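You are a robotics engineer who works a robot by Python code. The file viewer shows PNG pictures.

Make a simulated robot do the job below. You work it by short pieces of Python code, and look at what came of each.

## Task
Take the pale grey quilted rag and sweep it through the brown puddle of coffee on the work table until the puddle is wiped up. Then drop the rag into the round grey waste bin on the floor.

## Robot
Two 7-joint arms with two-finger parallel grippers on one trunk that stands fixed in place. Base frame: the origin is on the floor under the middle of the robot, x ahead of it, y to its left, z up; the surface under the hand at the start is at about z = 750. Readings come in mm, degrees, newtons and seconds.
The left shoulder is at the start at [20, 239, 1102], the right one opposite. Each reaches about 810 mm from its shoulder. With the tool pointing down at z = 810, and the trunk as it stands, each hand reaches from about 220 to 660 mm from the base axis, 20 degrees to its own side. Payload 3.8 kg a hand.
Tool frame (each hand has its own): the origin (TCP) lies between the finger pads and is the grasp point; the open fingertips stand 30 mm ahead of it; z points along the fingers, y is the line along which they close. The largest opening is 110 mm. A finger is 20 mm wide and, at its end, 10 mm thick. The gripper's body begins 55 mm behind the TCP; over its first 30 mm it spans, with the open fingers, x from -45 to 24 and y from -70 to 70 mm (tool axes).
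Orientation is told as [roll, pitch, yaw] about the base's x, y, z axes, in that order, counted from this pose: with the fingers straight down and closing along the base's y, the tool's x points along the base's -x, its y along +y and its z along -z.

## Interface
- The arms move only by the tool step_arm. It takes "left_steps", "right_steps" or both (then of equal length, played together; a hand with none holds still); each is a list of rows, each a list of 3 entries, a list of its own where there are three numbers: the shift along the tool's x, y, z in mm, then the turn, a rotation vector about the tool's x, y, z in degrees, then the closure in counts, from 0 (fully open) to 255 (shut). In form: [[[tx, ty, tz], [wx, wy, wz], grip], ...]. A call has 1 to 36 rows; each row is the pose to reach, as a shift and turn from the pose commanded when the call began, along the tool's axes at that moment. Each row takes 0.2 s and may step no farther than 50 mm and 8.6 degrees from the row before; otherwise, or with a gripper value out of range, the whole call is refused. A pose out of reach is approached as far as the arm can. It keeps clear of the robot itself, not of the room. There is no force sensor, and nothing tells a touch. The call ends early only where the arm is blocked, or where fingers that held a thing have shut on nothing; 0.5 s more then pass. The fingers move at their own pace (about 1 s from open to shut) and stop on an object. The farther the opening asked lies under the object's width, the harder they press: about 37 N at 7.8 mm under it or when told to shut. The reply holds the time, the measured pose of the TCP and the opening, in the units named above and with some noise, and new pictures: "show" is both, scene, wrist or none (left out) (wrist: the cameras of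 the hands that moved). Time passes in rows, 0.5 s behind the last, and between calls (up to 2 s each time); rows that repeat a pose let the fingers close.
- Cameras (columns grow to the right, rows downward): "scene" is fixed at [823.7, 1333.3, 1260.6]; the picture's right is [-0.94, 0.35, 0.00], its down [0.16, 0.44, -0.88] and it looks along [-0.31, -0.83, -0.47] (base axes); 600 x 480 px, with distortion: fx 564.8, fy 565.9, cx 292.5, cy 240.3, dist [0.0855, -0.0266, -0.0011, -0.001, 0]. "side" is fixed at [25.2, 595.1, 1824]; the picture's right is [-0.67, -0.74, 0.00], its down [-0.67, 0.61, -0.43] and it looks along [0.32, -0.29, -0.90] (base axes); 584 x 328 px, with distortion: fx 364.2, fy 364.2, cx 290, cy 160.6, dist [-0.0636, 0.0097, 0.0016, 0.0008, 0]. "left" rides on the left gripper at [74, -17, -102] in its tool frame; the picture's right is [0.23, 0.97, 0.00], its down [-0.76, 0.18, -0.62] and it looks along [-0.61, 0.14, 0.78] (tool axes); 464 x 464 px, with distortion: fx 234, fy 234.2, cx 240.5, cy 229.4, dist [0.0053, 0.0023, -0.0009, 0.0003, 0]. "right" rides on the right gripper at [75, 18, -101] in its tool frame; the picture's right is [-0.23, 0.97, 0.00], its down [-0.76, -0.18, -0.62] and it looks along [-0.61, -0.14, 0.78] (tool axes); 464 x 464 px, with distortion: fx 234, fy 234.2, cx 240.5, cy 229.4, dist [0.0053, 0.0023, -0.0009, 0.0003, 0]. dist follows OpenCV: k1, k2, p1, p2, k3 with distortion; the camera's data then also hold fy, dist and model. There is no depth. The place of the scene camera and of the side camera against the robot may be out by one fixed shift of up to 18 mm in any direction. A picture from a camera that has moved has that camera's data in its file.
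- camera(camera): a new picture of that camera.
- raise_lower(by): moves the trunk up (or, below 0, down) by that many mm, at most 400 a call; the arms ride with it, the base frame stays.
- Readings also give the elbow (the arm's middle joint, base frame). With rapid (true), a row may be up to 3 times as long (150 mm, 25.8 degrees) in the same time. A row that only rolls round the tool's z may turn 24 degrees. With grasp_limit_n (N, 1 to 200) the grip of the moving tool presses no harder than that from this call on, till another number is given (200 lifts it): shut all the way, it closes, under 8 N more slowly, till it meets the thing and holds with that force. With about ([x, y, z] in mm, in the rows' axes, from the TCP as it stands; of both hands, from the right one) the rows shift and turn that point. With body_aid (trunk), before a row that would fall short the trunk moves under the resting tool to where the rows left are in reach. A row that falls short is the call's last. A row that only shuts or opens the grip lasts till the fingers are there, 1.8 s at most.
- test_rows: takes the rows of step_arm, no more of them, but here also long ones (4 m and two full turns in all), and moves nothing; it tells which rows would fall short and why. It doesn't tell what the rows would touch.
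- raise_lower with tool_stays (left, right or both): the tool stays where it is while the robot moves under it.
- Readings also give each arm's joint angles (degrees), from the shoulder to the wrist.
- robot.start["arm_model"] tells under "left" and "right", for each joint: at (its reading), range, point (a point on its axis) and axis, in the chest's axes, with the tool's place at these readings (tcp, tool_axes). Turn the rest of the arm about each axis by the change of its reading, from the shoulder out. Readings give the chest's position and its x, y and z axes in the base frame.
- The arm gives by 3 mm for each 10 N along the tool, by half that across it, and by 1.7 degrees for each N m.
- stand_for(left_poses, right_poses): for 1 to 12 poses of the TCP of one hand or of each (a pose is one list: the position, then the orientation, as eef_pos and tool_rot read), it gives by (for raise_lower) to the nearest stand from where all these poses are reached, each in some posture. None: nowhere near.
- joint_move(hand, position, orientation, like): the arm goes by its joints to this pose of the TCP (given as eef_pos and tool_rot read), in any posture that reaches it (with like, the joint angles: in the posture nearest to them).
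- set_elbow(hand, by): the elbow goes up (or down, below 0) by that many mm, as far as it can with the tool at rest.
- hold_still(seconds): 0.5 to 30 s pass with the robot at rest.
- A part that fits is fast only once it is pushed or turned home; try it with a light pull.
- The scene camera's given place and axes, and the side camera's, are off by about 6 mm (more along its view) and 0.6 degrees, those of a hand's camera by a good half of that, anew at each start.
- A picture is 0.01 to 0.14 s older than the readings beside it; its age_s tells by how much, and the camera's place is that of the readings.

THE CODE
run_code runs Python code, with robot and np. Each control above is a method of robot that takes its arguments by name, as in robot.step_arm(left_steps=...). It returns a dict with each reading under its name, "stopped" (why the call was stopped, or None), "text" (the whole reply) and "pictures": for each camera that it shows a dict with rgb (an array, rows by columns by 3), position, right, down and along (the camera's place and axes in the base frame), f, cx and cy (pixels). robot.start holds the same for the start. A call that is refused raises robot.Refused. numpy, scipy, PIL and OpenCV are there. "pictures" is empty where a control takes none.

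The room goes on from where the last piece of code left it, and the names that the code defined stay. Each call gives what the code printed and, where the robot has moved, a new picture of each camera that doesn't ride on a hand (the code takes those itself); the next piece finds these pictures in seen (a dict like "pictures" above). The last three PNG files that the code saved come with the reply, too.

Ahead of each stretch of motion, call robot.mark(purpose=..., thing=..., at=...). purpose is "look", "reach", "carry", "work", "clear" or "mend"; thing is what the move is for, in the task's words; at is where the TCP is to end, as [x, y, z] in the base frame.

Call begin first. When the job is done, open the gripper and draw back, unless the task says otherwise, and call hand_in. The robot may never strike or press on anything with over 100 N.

Request:
begin()

```text
The code runs in /workdir/runs/start0.
clock: 0.0
left_eef_pos: [264.4, 362.7, 952.0]
left_tool_rot: [0.0, 0.0, 0.1]
left_grip_width: 110.2
left_joint angles: [-3.1, 86.4, 14.2, 138.4, 95.9, -100.0, 48.4]
left_elbow: [48.1, 561.0, 1086.4]
right_eef_pos: [422.2, 10.2, 1034.7]
right_tool_rot: [0.0, 0.0, -0.1]
right_grip_width: 110.3
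right_joint angles: [94.1, 9.2, -73.2, 87.7, -86.5, 107.6, -100.4]
right_elbow: [338.8, -265.2, 1133.5]
trunk travel left (down, up): [-198.0, 372.0]
chest position: [0.0, -0.1, 1102.9]
chest axes: [[1.0, 0.0, 0.0], [0.0, 1.0, 0.0], [0.0, 0.0, 1.0]]
at 0 s; pictures: scene, side
```

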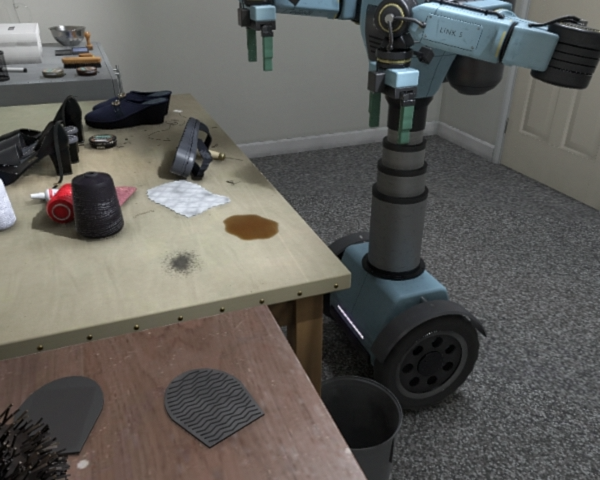

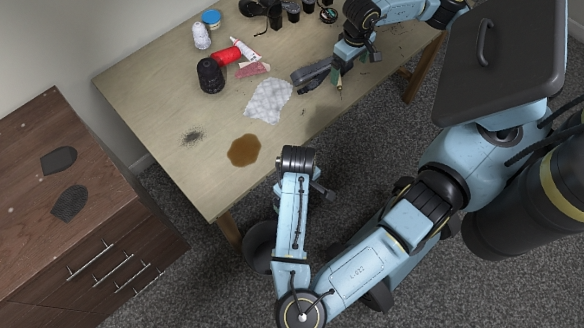

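```python
from PIL import Image
import cv2, pprint
print({k:v for k,v in robot.start.items() if k not in ('pictures','text')})
P={}
for c in ['scene','side','left','right']:
    r=robot.camera(camera=c)
    P[c]=r['pictures'][c]
    print(c,{k:v for k,v in P[c].items() if k!='rgb'})
def save(p,name,box=None,s=2):
    im=Image.fromarray(p['rgb'] if isinstance(p,dict) else p)
    if box: im=im.crop(box)
    im=im.resize((int(im.width*s),int(im.height*s)),Image.BICUBIC); im.save(name)
save(P['scene'],'a.png',s=2)
save(P['side'],'b.png',s=2.5)
save(P['left'],'c.png',s=2)
```

```text
{'stopped': None, 'clock': 0.0, 'left_eef_pos': [264.4, 362.7, 952.0], 'left_tool_rot': [0.0, 0.0, 0.1], 'left_grip_width': 110.2, 'left_joint angles': [-3.1, 86.4, 14.2, 138.4, 95.9, -100.0, 48.4], 'left_elbow': [48.1, 561.0, 1086.4], 'right_eef_pos': [422.2, 10.2, 1034.7], 'right_tool_rot': [0.0, 0.0, -0.1], 'right_grip_width': 110.3, 'right_joint angles': [94.1, 9.2, -73.2, 87.7, -86.5, 107.6, -100.4], 'right_elbow': [338.8, -265.2, 1133.5], 'trunk travel left (down, up)': [-198.0, 372.0], 'chest position': [0.0, -0.1, 1102.9], 'chest axes': [[1.0, 0.0, 0.0], [0.0, 1.0, 0.0], [0.0, 0.0, 1.0]], 'arm_model': {'left': {'at': [-3.09, 86.42, 14.15, 138.37, 95.94, -100.03, 48.41], 'range': [[-66.0, 170.0], [-23.0, 147.0], [-147.0, 147.0], [2.0, 144.0], [-164.0, 164.0], [-115.0, 115.0], [-172.0, 172.0]], 'point': [[20.0, 169.8, 0.0], [20.0, 238.8, 0.0], [19.7, 335.3, -6.0], [47.9, 561.0, -14.5], [131.9, 510.9, 5.1], [264.4, 362.0, 40.3], [264.3, 362.0, -14.7]], 'axis': [[0.0, -1.0, 0.0], [0.9985, 0.0, -0.0539], [0.0034, -0.998, 0.0624], [0.192, -0.0606, -0.9795], [-0.6545, 0.7358, -0.1738], [-0.7472, -0.6646, 0.0002], [0.0004, -0.0001, 1.0]], 'slides': [False, False, False, False, False, False, False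], 'tcp': [264.3, 362.0, -149.7], 'tool_axes': [[-1.0, -0.001, 0.0004], [-0.001, 1.0, 0.0001], [-0.0004, 0.0001, -1.0]]}, 'right': {'at': [94.09, 9.24, -73.18, 87.69, -86.5, 107.58, -100.42], 'range': [[-66.0, 170.0], [-23.0, 147.0], [-147.0, 147.0], [2.0, 144.0], [-164.0, 164.0], [-115.0, 115.0], [-172.0, 172.0]], 'point': [[20.0, -169.8, 0.0], [20.0, -238.8, 0.0], [115.2, -254.3, 6.8], [341.3, -262.7, 31.6], [386.7, -179.2, 62.1], [421.6, 10.5, 123.2], [421.6, 10.5, 68.2]], 'axis': [[0.0, -1.0, 0.0], [0.0713, 0.0, -0.9975], [0.9845, -0.1606, 0.0704], [-0.1147, -0.2855, 0.9515], [0.1724, 0.9376, 0.3021], [-0.9835, 0.1808, -0.0001], [0.0001, 0.0, -1.0]], 'slides': [False, False, False, False, False, False, False], 'tcp': [421.6, 10.5, -66.8], 'tool_axes': [[-1.0, 0.0, -0.0001], [0.0, 1.0, 0.0], [0.0001, 0.0, -1.0]]}}}
scene {'position': array([ 823.7, 1333.3, 1260.6]), 'right': array([-0.9371,  0.3492,  0.    ]), 'down': array([ 0.163 ,  0.4374, -0.8844]), 'along': array([-0.3088, -0.8287, -0.4667]), 'f': 564.8, 'cx': 292.5, 'cy': 240.3, 'fy': 565.9, 'dist': array([ 0.0855, -0.0266, -0.0011, -0.001 ,  0.    ]), 'model': 'radial', 'age_s': 0.024}
side {'position': array([  25.2,  595.1, 1824. ]), 'right': array([-0.6738, -0.7389,  0.    ]), 'down': array([-0.6658,  0.607 , -0.4339]), 'along': array([ 0.3206, -0.2923, -0.901 ]), 'f': 364.2, 'cx': 290.0, 'cy': 160.6, 'fy': 364.2, 'dist': array([-0.0636,  0.0097,  0.0016,  0.0008,  0.    ]), 'model': 'radial', 'age_s': 0.024}
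left {'position': array([ 190.3,  344.8, 1052.3]), 'right': array([-2.288e-01,  9.735e-01, -2.000e-04]), 'down': array([0.7621, 0.1792, 0.6221]), 'along': array([ 0.6057,  0.1422, -0.7829]), 'f': 234.0, 'cx': 240.5, 'cy': 229.4, 'fy': 234.2, 'dist': array([ 0.0053,  0.0023, -0.0009,  0.0003,  0.    ]), 'model': 'radial', 'age_s': 0.025}
right {'position': array([ 347.1,   27.3, 1136.3]), 'right': array([2.242e-01, 9.745e-01, 2.000e-04]), 'down': array([ 0.7624, -0.1755,  0.6229]), 'along': array([ 0.6071, -0.1394, -0.7823]), 'f': 234.0, 'cx': 240.5, 'cy': 229.4, 'fy': 234.2, 'dist': array([ 0.0053,  0.0023, -0.0009,  0.0003,  0.    ]), 'model': 'radial', 'age_s': 0.016}
at 0 s; pictures: a.png, b.png, c.png
```

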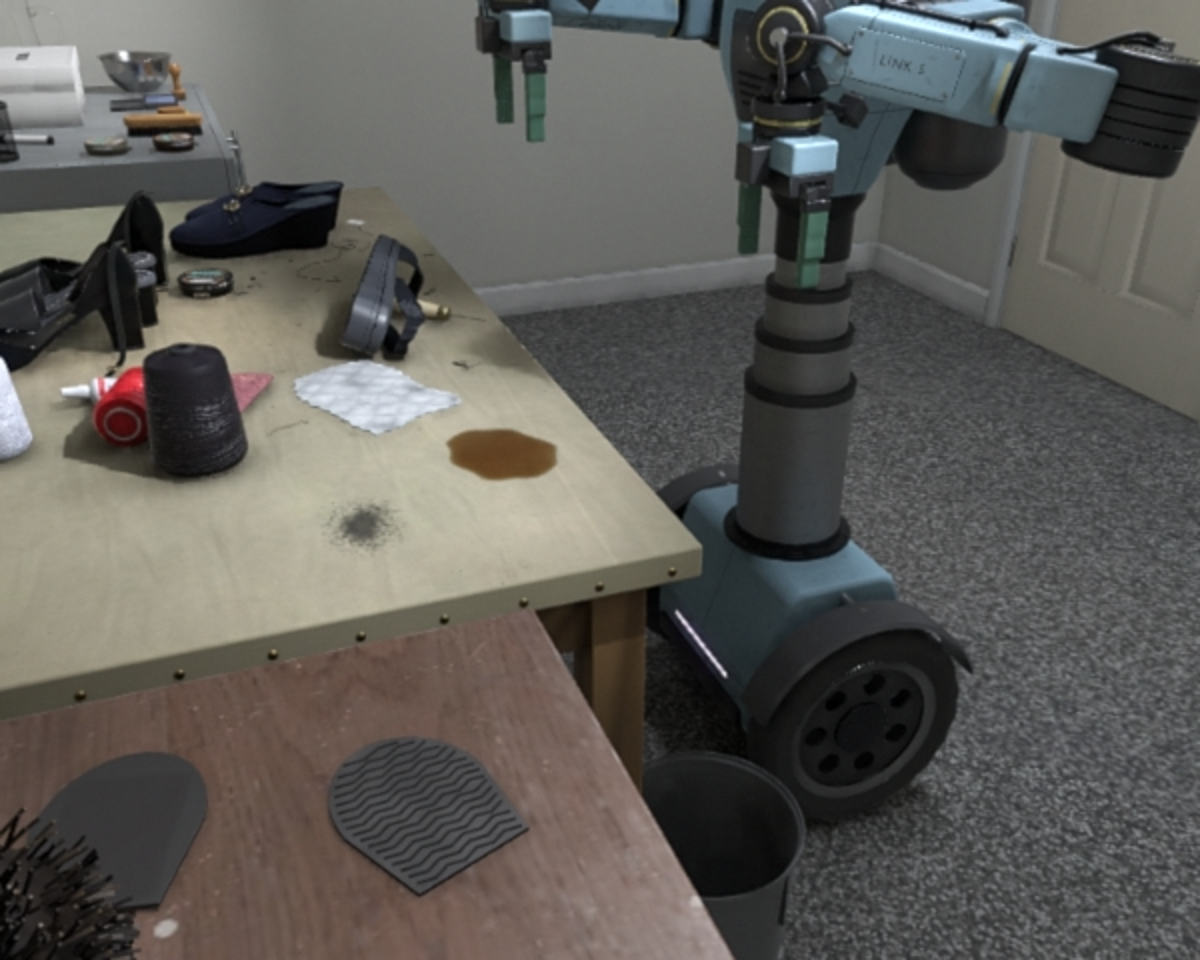

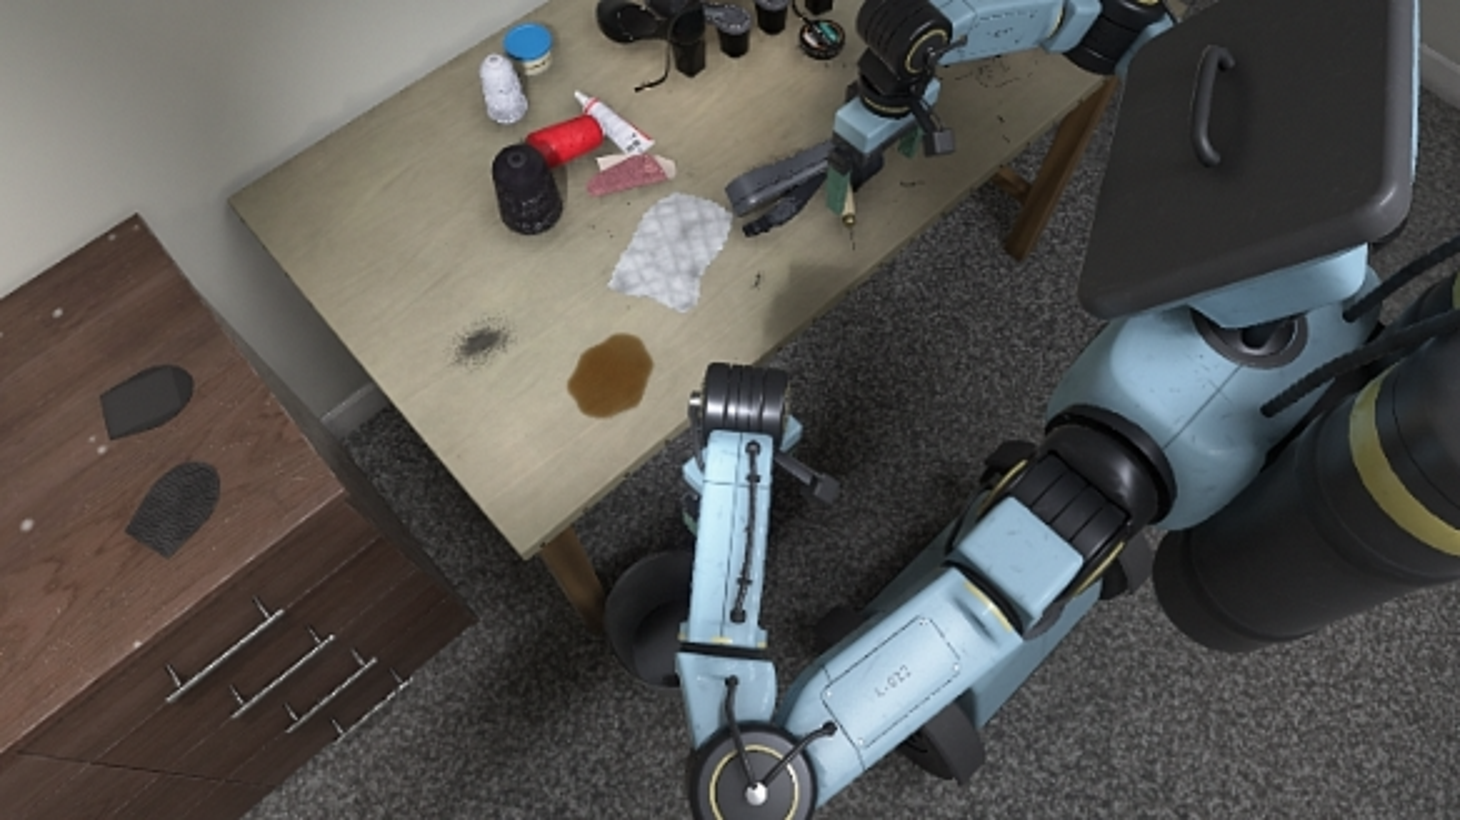

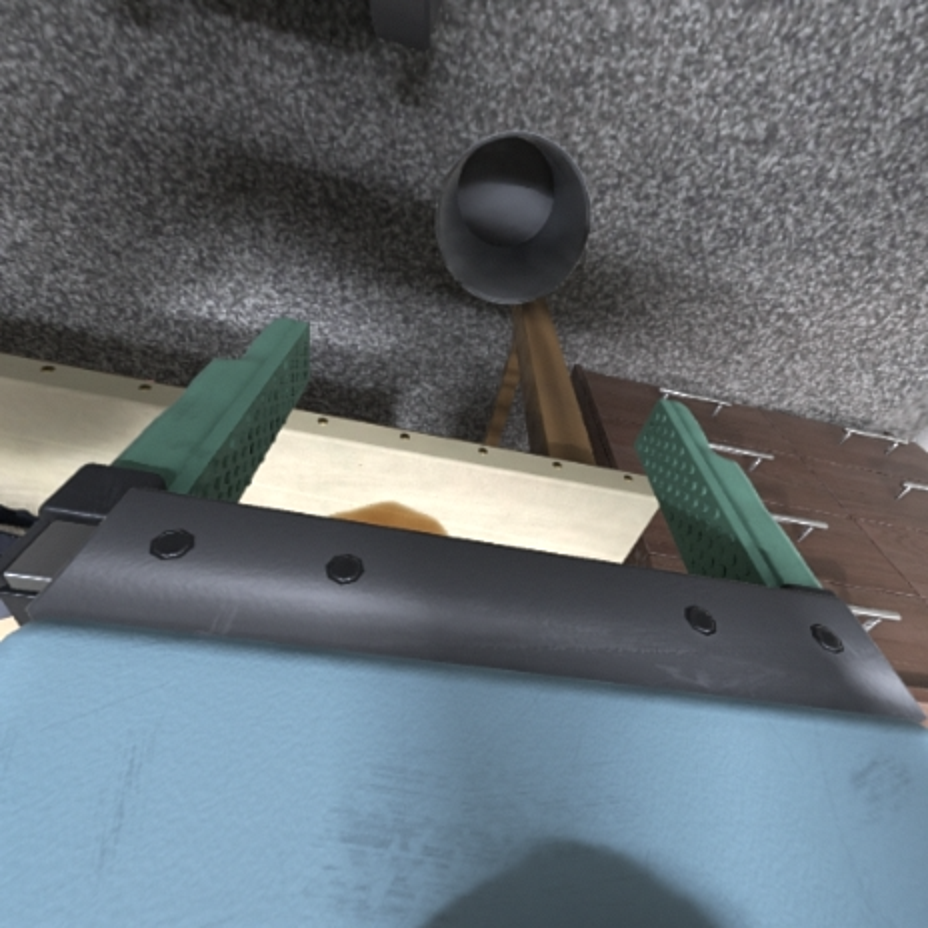

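```python
def K(p): return np.array([[p['f'],0,p['cx']],[0,p.get('fy',p['f']),p['cy']],[0,0,1]])
def Rm(p): return np.array([p['right'],p['down'],p['along']])
def ray(p,u,v):
    n=cv2.undistortPoints(np.array([[[u,v]]],float),K(p),np.array(p['dist']))[0,0]
    d=Rm(p).T@np.array([n[0],n[1],1.]); return np.array(p['position'],float),d/np.linalg.norm(d)
def onz(p,u,v,z):
    o,d=ray(p,u,v); return o+d*(z-o[2])/d[2]
def proj(p,X):
    X=np.atleast_2d(np.array(X,float)); c=(X-p['position'])@Rm(p).T
    uv,_=cv2.projectPoints(c,np.zeros(3),np.zeros(3),K(p),np.array(p['dist'])); return uv[:,0]
def tri(obs):
    A=np.zeros((3,3));b=np.zeros(3);rs=[]
    for p,u,v in obs:
        o,d=ray(p,u,v);M=np.eye(3)-np.outer(d,d);A+=M;b+=M@o;rs.append((o,M))
    X=np.linalg.solve(A,b); return X,[np.linalg.norm(M@(X-o)) for o,M in rs]
np.set_printoptions(precision=1,suppress=True)
save(P['scene'],'a.png',box=(120,150,370,320),s=5)
save(P['side'],'b.png',box=(170,50,330,240),s=6)
save(P['right'],'c.png',s=2)
```

```text
at 0 s; pictures: a.png, b.png, c.png
```

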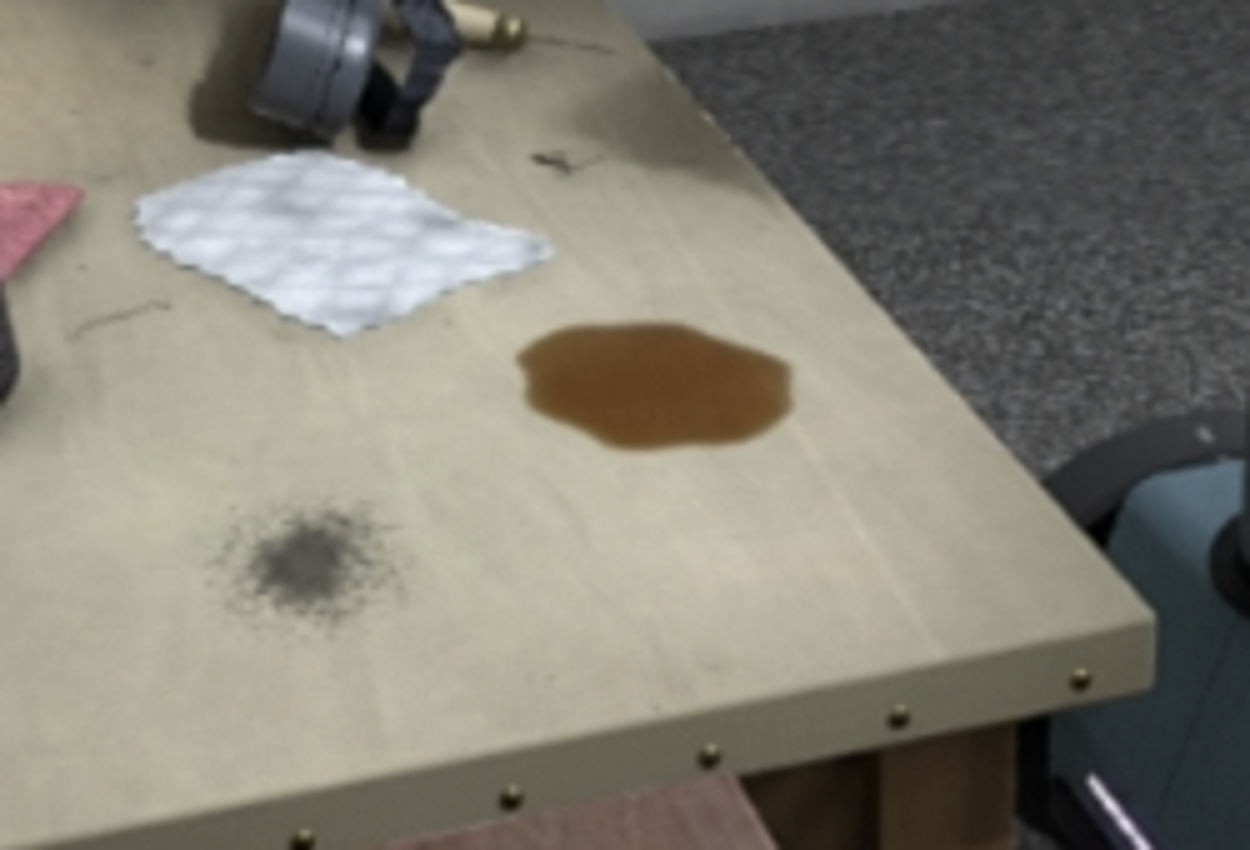

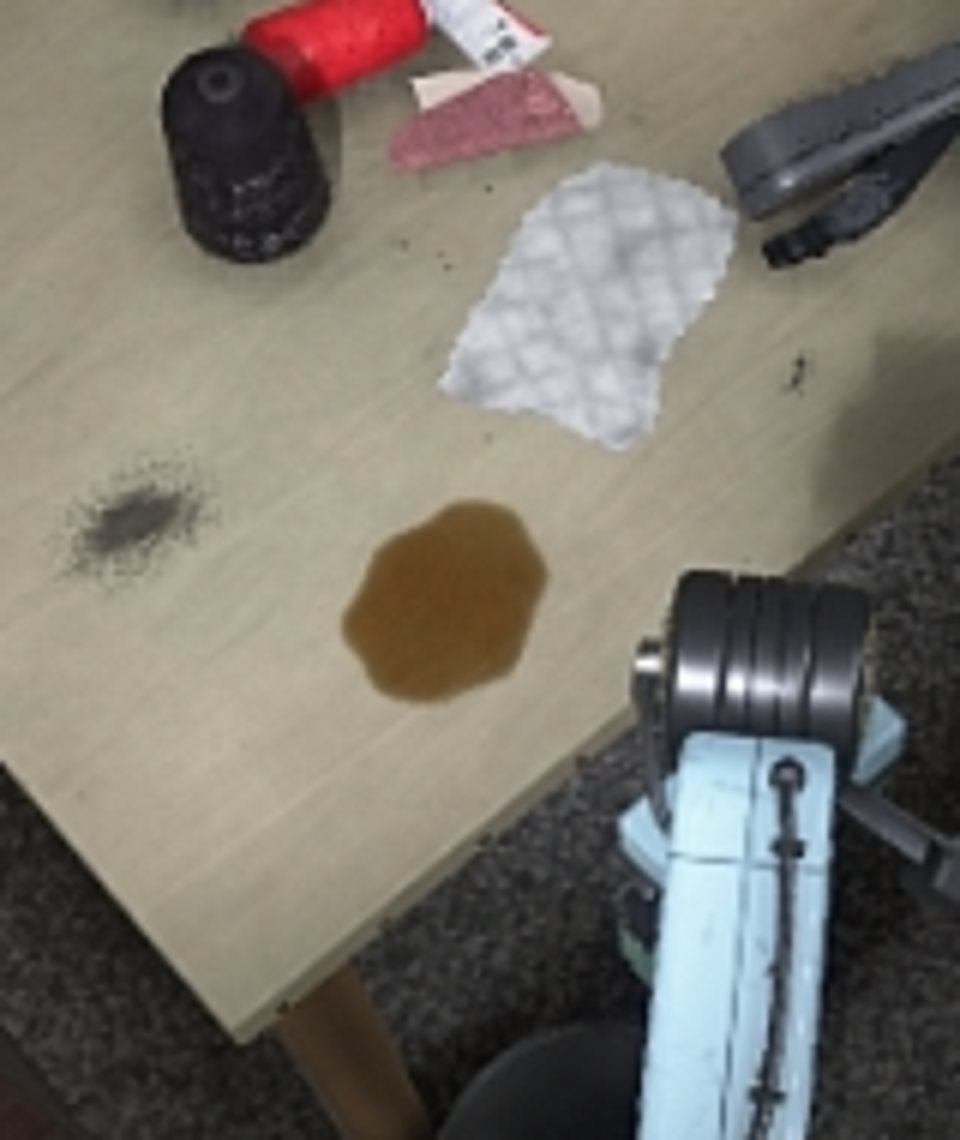

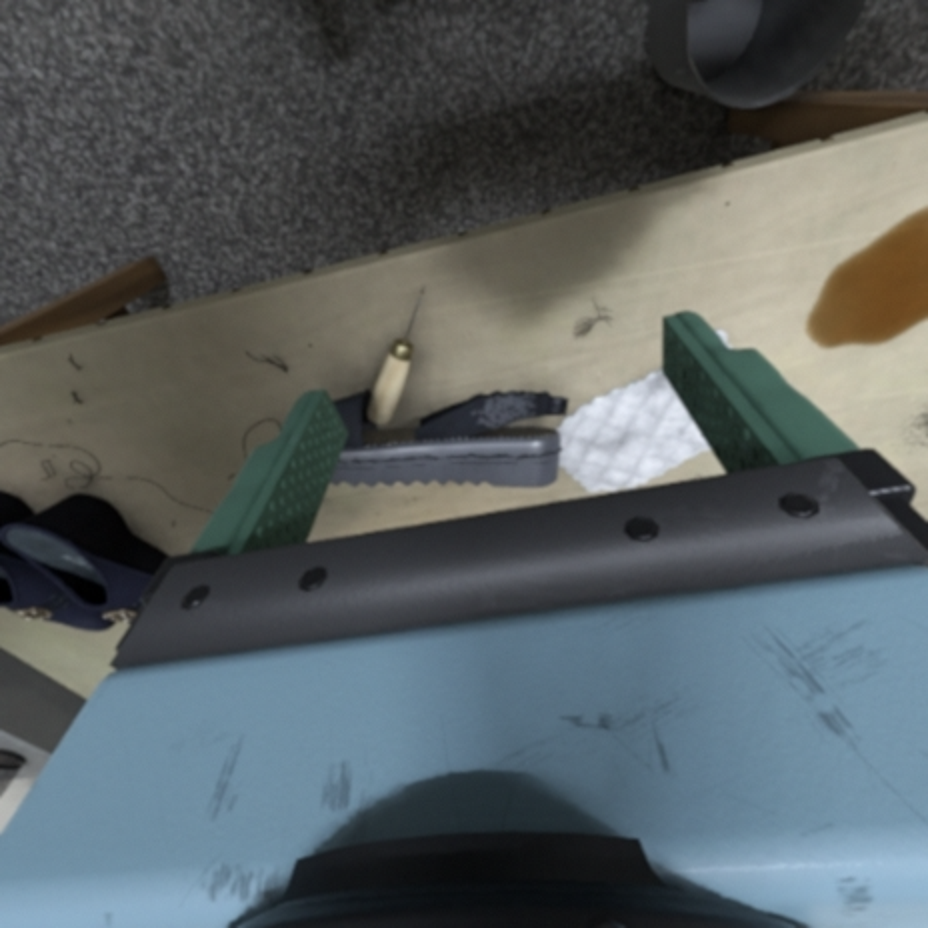

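```python
def cr(box,s): return lambda u,v:(box[0]+(u+.5)/s-.5,box[1]+(v+.5)/s-.5)
sc=cr((120,150),5); sd=cr((170,50),6); h2=cr((0,0),2)
S,D,L,R=P['scene'],P['side'],P['left'],P['right']
pts={'ragA':[(S,*sc(343,336)),(D,*sd(440,385))],
'ragB':[(S,*sc(553,250)),(D,*sd(625,448)),(R,*h2(722,330))],
'corner':[(S,*sc(1153,615)),(D,*sd(237,1040)),(L,*h2(660,500))],
'corner2':[(S,*sc(1153,615)),(D,*sd(237,1040))],
'dust':[(S,*sc(305,562)),(D,*sd(135,520))],
'thread':[(S,*sc(552,160)),(D,*sd(798,372)),(R,*h2(586,325))],
'awl':[(S,*sc(510,30)),(D,*cr((0,0),2.5)(849,218)),(R,*h2(401,350))],
'pud':[(S,*sc(655,384)),(D,*sd(446,600))],
}
for k,o in pts.items():
    X,e=tri(o); print(k,X,np.array(e),[onz(*x,750) for x in o])
# ortho views
def ortho(p,x0,x1,y0,y1,z,s=2):
    xs=np.arange(x1,x0,-1/s);ys=np.arange(y1,y0,-1/s)
    YY,XX=np.meshgrid(ys,xs);X=np.stack([XX,YY,np.full_like(XX,z)],-1).reshape(-1,3)
    c=(X-p['position'])@Rm(p).T
    x=c[:,0]/c[:,2];y=c[:,1]/c[:,2];k1,k2,p1,p2,k3=p['dist'];r2=x*x+y*y;f=1+k1*r2+k2*r2*r2
    u=p['f']*(x*f+2*p1*x*y+p2*(r2+2*x*x))+p['cx'];v=p['fy']*(y*f+p1*(r2+2*y*y)+2*p2*x*y)+p['cy']
    u[c[:,2]<=0]=-100
    im=cv2.remap(p['rgb'],u.reshape(XX.shape).astype('f4'),v.reshape(XX.shape).astype('f4'),cv2.INTER_CUBIC)
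    return im
def grid(im,x0,x1,y0,y1,s=2,st=50):
    im=im.copy()
    for x in range(int(np.ceil(x0/st))*st,x1,st):
        r=int((x1-x)*s);cv2.line(im,(0,r),(im.shape[1],r),(0,120,255),1);cv2.putText(im,str(x),(2,r-2),0,.4,(255,0,0),1)
    for y in range(int(np.ceil(y0/st))*st,y1,st):
        c=int((y1-y)*s);cv2.line(im,(c,0),(c,im.shape[0]),(0,120,255),1);cv2.putText(im,str(y),(c+2,12),0,.4,(255,0,0),1)
    return im
B=(330,780,50,620)
for n,p in zip('abc',(S,D,R)): Image.fromarray(grid(ortho(p,*B,750),*B)).save(n+'.png')
```

```text
ragA [653.5 245.5 747.6] [0.8 0.8] [array([653.8, 251.8, 750. ]), array([652.9, 245.8, 750. ])]
ragB [550.2 193.4 749.8] [2.2 2.2 4.3] [array([548.5, 195.5, 750. ]), array([547.7, 194.4, 750. ]), array([554.7, 192.6, 750. ])]
corner [428.  567.2 745.2] [1.5 8.2 7.2] [array([433.5, 574.9, 750. ]), array([417.9, 569.8, 750. ]), array([432.8, 564.1, 750. ])]
corner2 [424.8 567.  741.6] [4.4 4.4] [array([433.5, 574.9, 750. ]), array([417.9, 569.8, 750. ])]
dust [702.6 430.  746.8] [0.6 0.6] [array([703.7, 434.7, 750. ]), array([699.9, 430.8, 750. ])]
thread [521.6  81.5 746.2] [2.7 2.2 4.2] [array([521.3,  91.5, 750. ]), array([518.6,  85.6, 750. ]), array([523.6,  78.8, 750. ])]
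awl [502.2 -79.8 758.8] [4.6 1.3 3.7] [array([494.4, -96.3, 750. ]), array([506.7, -86.9, 750. ]), array([509.9, -83.5, 750. ])]
pud [542.4 331.7 745.8] [0.4 0.4] [array([544.5, 340.4, 750. ]), array([540.7, 332.5, 750. ])]
at 0 s; pictures: a.png, b.png, c.png
```

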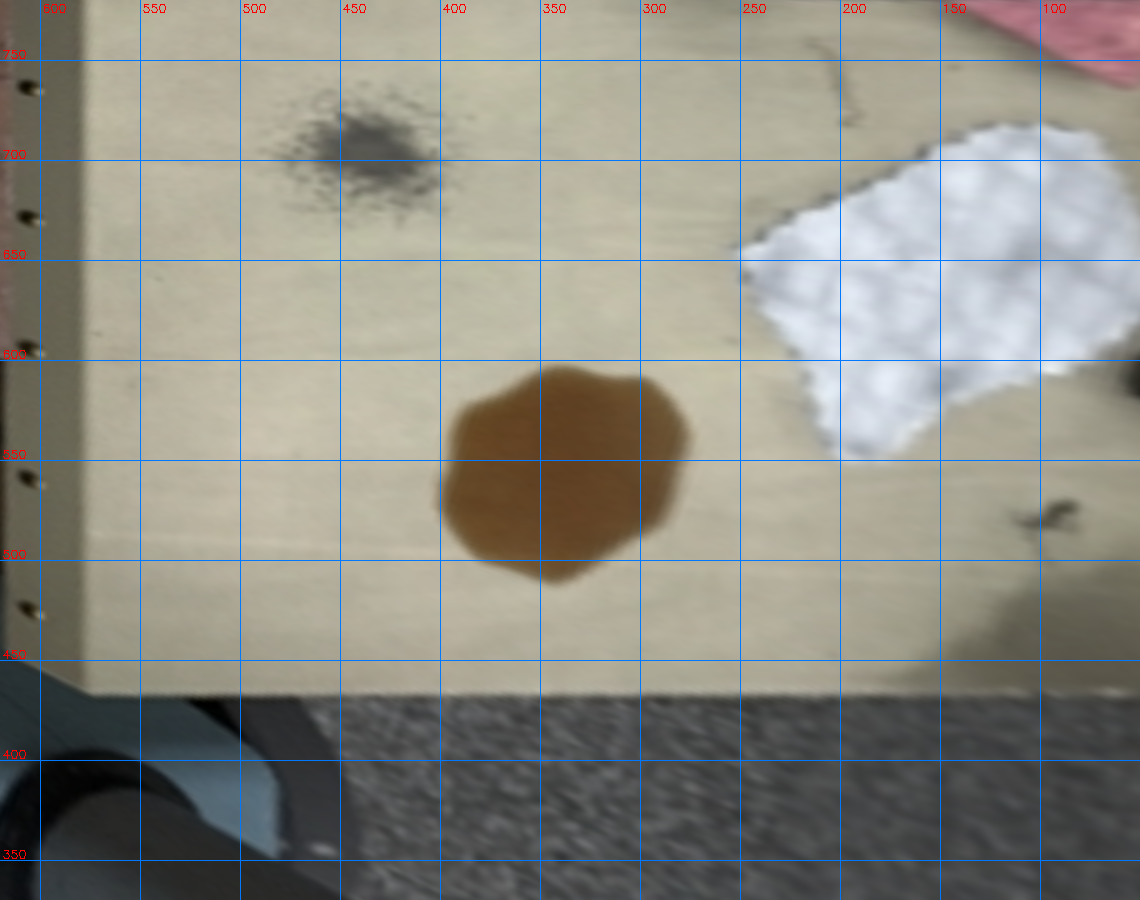

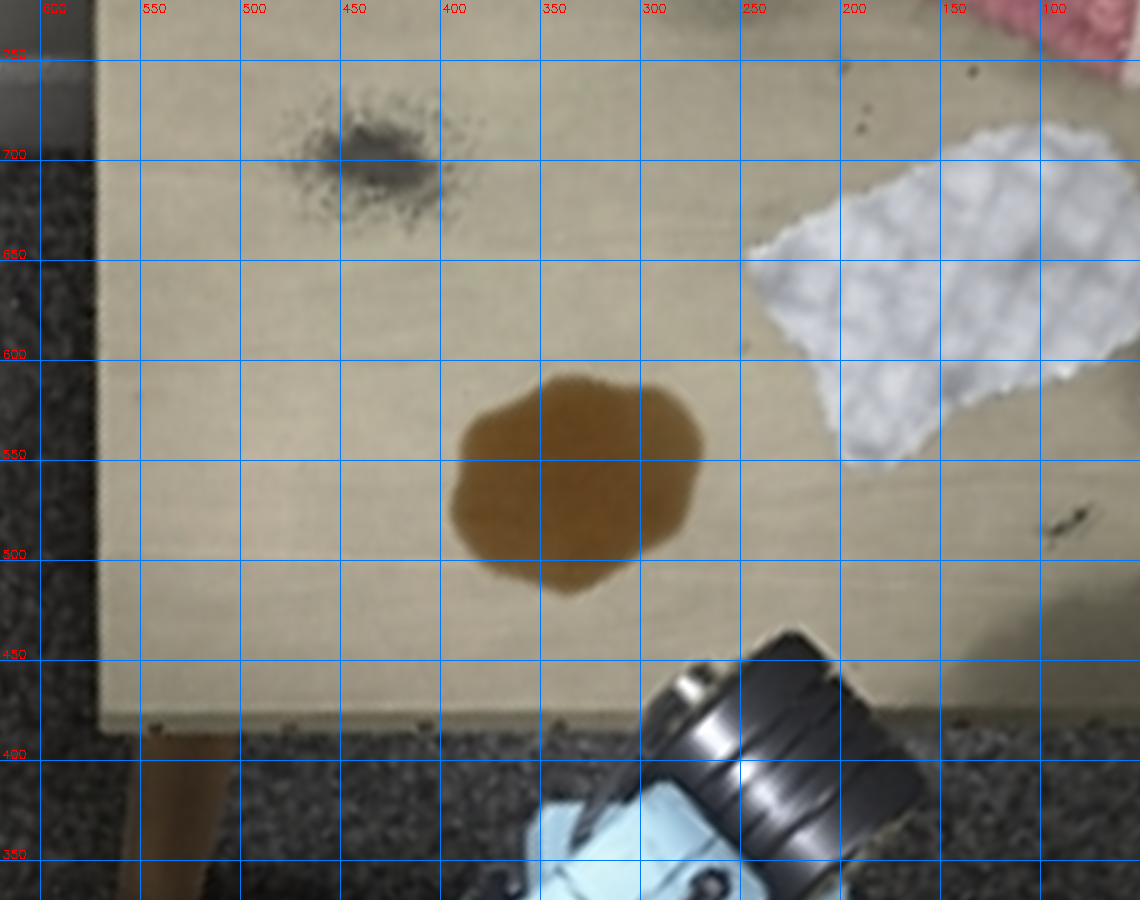

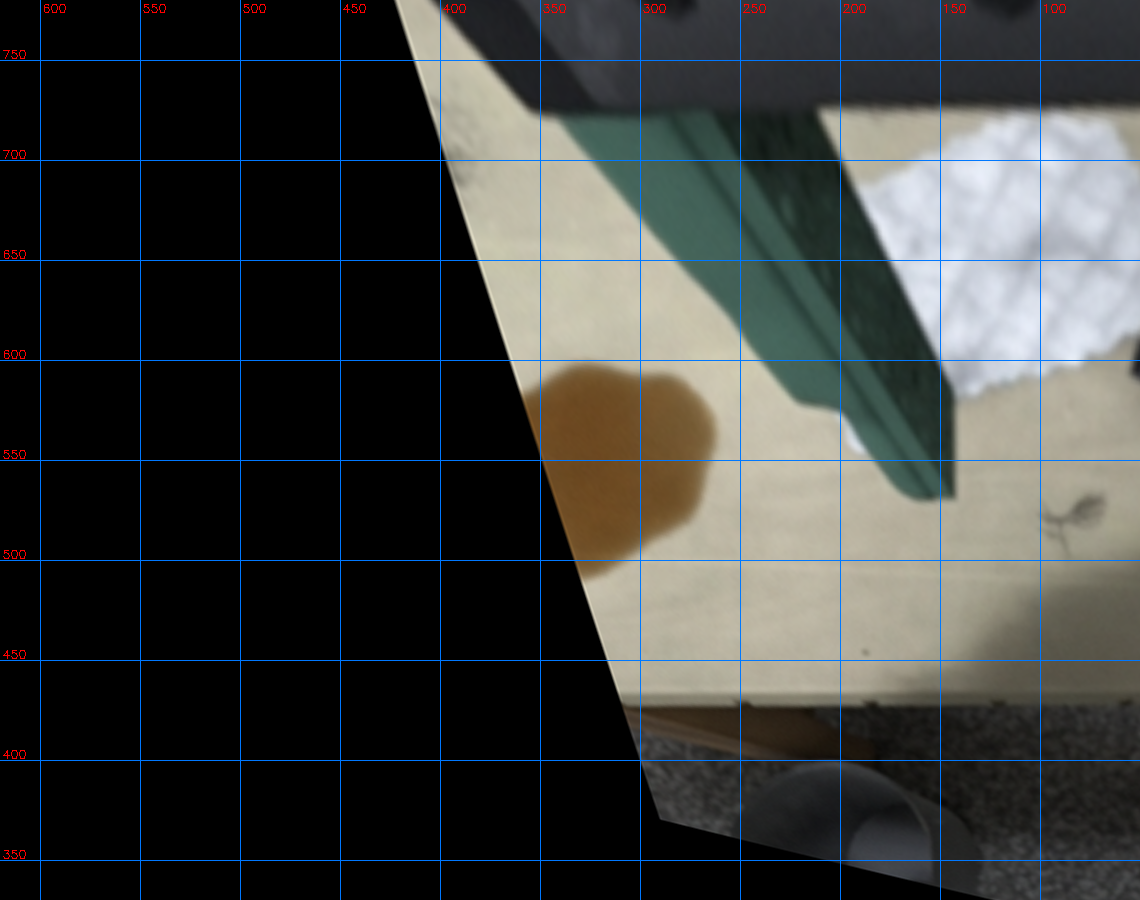

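```python
def avg(c,n=6):
    ps=[robot.camera(camera=c)['pictures'][c] for _ in range(n)]
    p=dict(ps[-1]);p['rgb']=np.mean([q['rgb'] for q in ps],0).round().astype('u1')
    for k in('position','right','down','along'):p[k]=np.mean([q[k] for q in ps],0)
    return p
S0,D0,L0,R0=[avg(c) for c in('scene','side','left','right')]
save(S0,'a.png',box=(135,160,245,230),s=10)
save(S0,'b.png',box=(290,350,430,480),s=7)
save(L0,'c.png',box=(200,50,320,170),s=7)
for pose in ([640,140,778,0,0,-20],[630,150,778,0,0,-20],[635,145,778,0,-10,-20],[635,145,778,0,-15,-20],[635,145,778,0,-20,-20]):
    print(pose,robot.stand_for(left_poses=[pose])['text'])
```

```text
[640, 140, 778, 0, 0, -20] by: None
[630, 150, 778, 0, 0, -20] by: None
[635, 145, 778, 0, -10, -20] by: -100.0
[635, 145, 778, 0, -15, -20] by: -100.0
[635, 145, 778, 0, -20, -20] by: -100.0
at 0 s; pictures: scene, side, a.png, b.png, c.png
```

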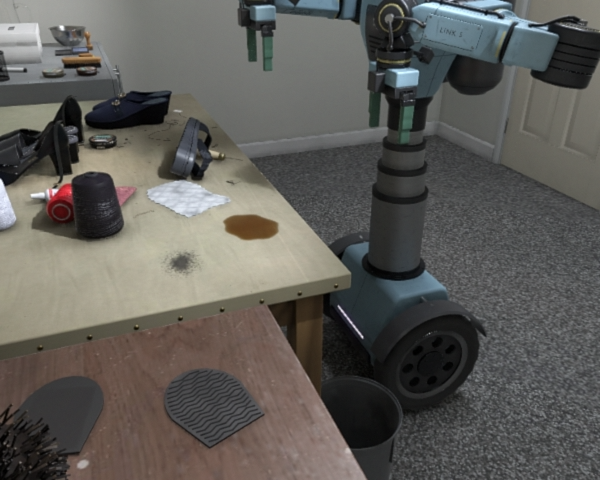

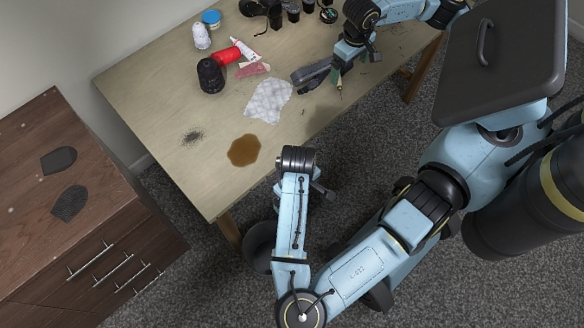

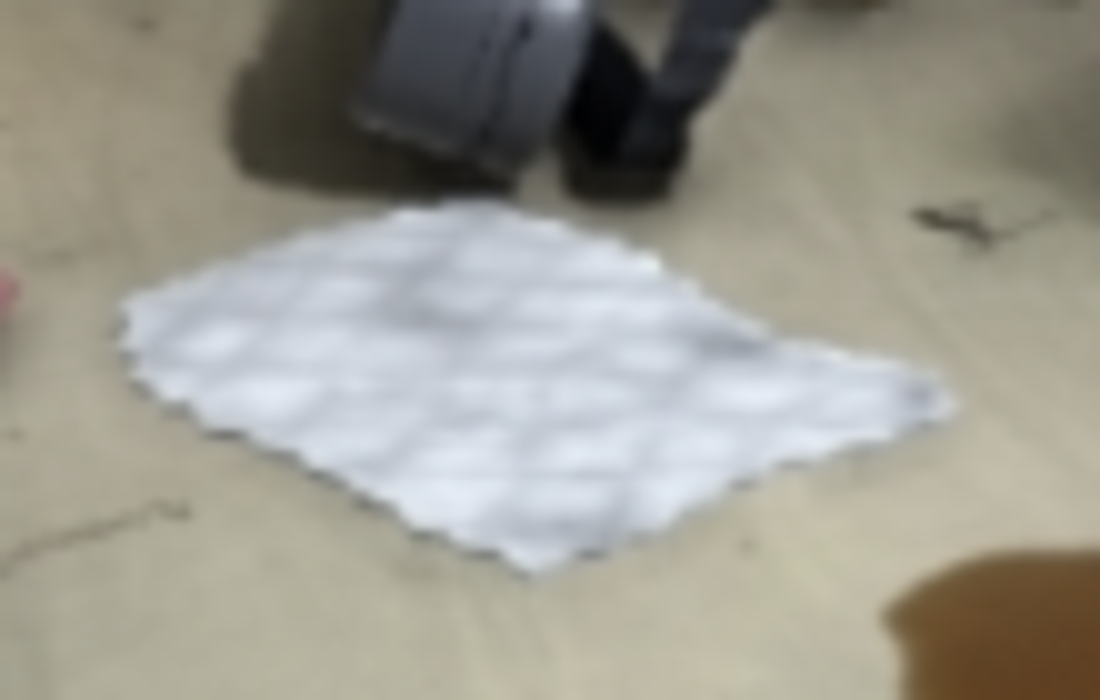

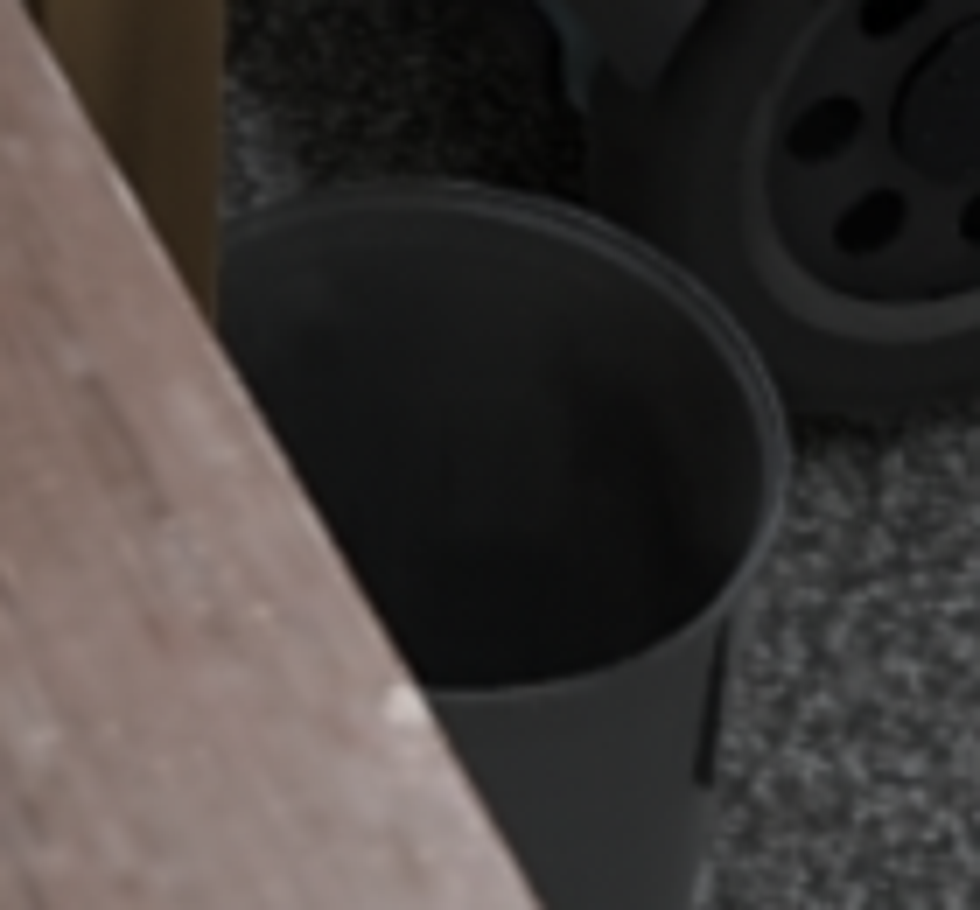

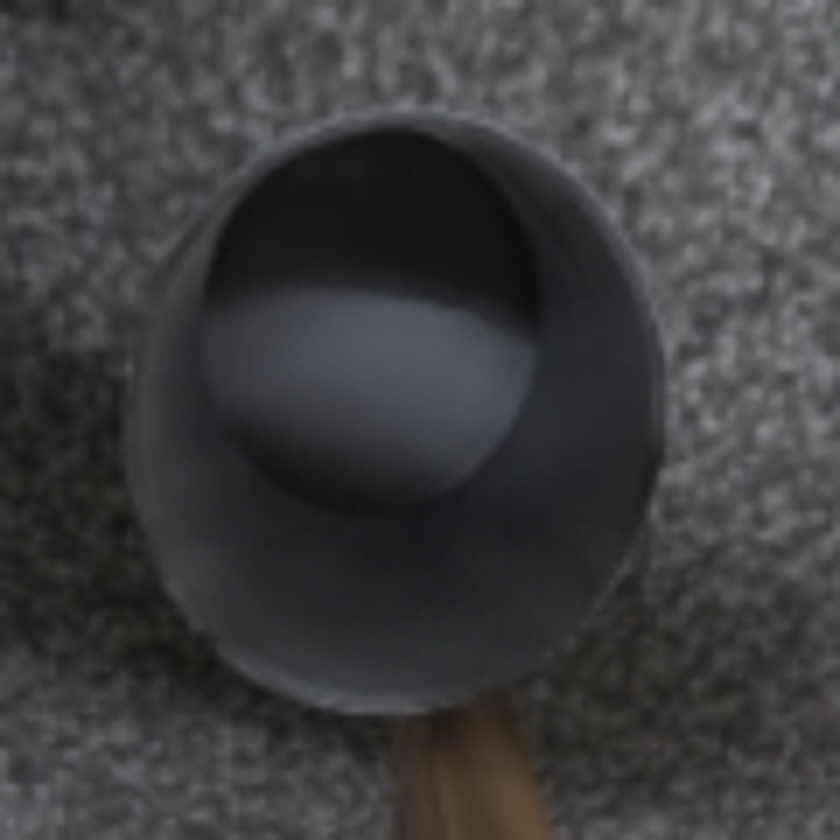

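```python
from scipy.optimize import least_squares
from scipy.spatial.transform import Rotation as Rot, Slerp
a=cr((290,350),7);b=cr((200,50),7)
ob=[(S0,*a(*q)) for q in[(240,225),(330,188),(430,178),(550,200),(660,255),(750,345),(792,460),(765,560),(690,645),(590,685),(470,700)]]+[(L0,*b(*q)) for q in[(410,105),(550,150),(640,270),(667,400),(625,565),(520,678),(390,716),(250,680),(150,555),(125,420),(160,275),(270,148)]]
def res(x): return [np.linalg.norm(onz(*o,x[2])[:2]-x[:2])-x[3] for o in ob]
r=least_squares(res,[330,480,280,110]);print(r.x,np.array(res(r.x)))
bot=np.array([onz(L0,*b(*q),5) for q in[(385,128),(540,320),(375,513),(203,330)]]);print(bot,bot.mean(0))
# sandal heel
o=cr((135,160),10)
print(tri([(S0,*o(520,170)),(D,*sd(752,218))]),tri([(S0,*o(620,195)),(D,*sd(775,262)),(R,*h2(565,405))]))
print(tri([(S,*h2(383,237)),(R,*h2(340,455))]))
for pose in ([630,150,778,0,-5,20],[630,150,778,0,-8,20],[630,150,778,0,-8,0],[620,160,778,0,0,20],[620,160,778,0,-4,20],[635,145,778,0,-10,20],[635,145,778,0,-12,20],[635,145,860,0,-12,20]):
    print(pose,robot.stand_for(left_poses=[pose])['text'])
B=(480,800,-50,300)
for n,p in zip('abc',(S0,D0,R0)): Image.fromarray(grid(ortho(p,*B,750,3),*B,3)).save(n+'.png')
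```

```text
[340.8 431.  268.6 119.9] [-8.3 -2.2  1.8  3.3  3.1  3.1  3.9  2.4  2.9  0.2 -1.3 -1.3 -2.3 -5.
 -4.7 -2.6  0.7  2.   4.3  1.7  0.  -0.8 -1. ]
[[250.  411.8   5. ]
 [315.2 519.7   5. ]
 [433.7 456.2   5. ]
 [363.  336.9   5. ]] [340.5 431.1   5. ]
(array([614.9,  33. , 754.6]), [np.float64(1.204076840091055), np.float64(1.204076840091057)]) (array([591.1,  47.4, 752.5]), [np.float64(3.1159780776995305), np.float64(8.260002758489934), np.float64(7.209896787141251)])
(array([ 554.1, -139.1,  840.9]), [np.float64(6.5211483605109075), np.float64(6.521148360510965)])
[630, 150, 778, 0, -5, 20] by: None
[630, 150, 778, 0, -8, 20] by: None
[630, 150, 778, 0, -8, 0] by: -100.0
[620, 160, 778, 0, 0, 20] by: None
[620, 160, 778, 0, -4, 20] by: None
[635, 145, 778, 0, -10, 20] by: None
[635, 145, 778, 0, -12, 20] by: -100.0
[635, 145, 860, 0, -12, 20] by: 0.0
at 0 s; pictures: scene, side, a.png, b.png, c.png
```

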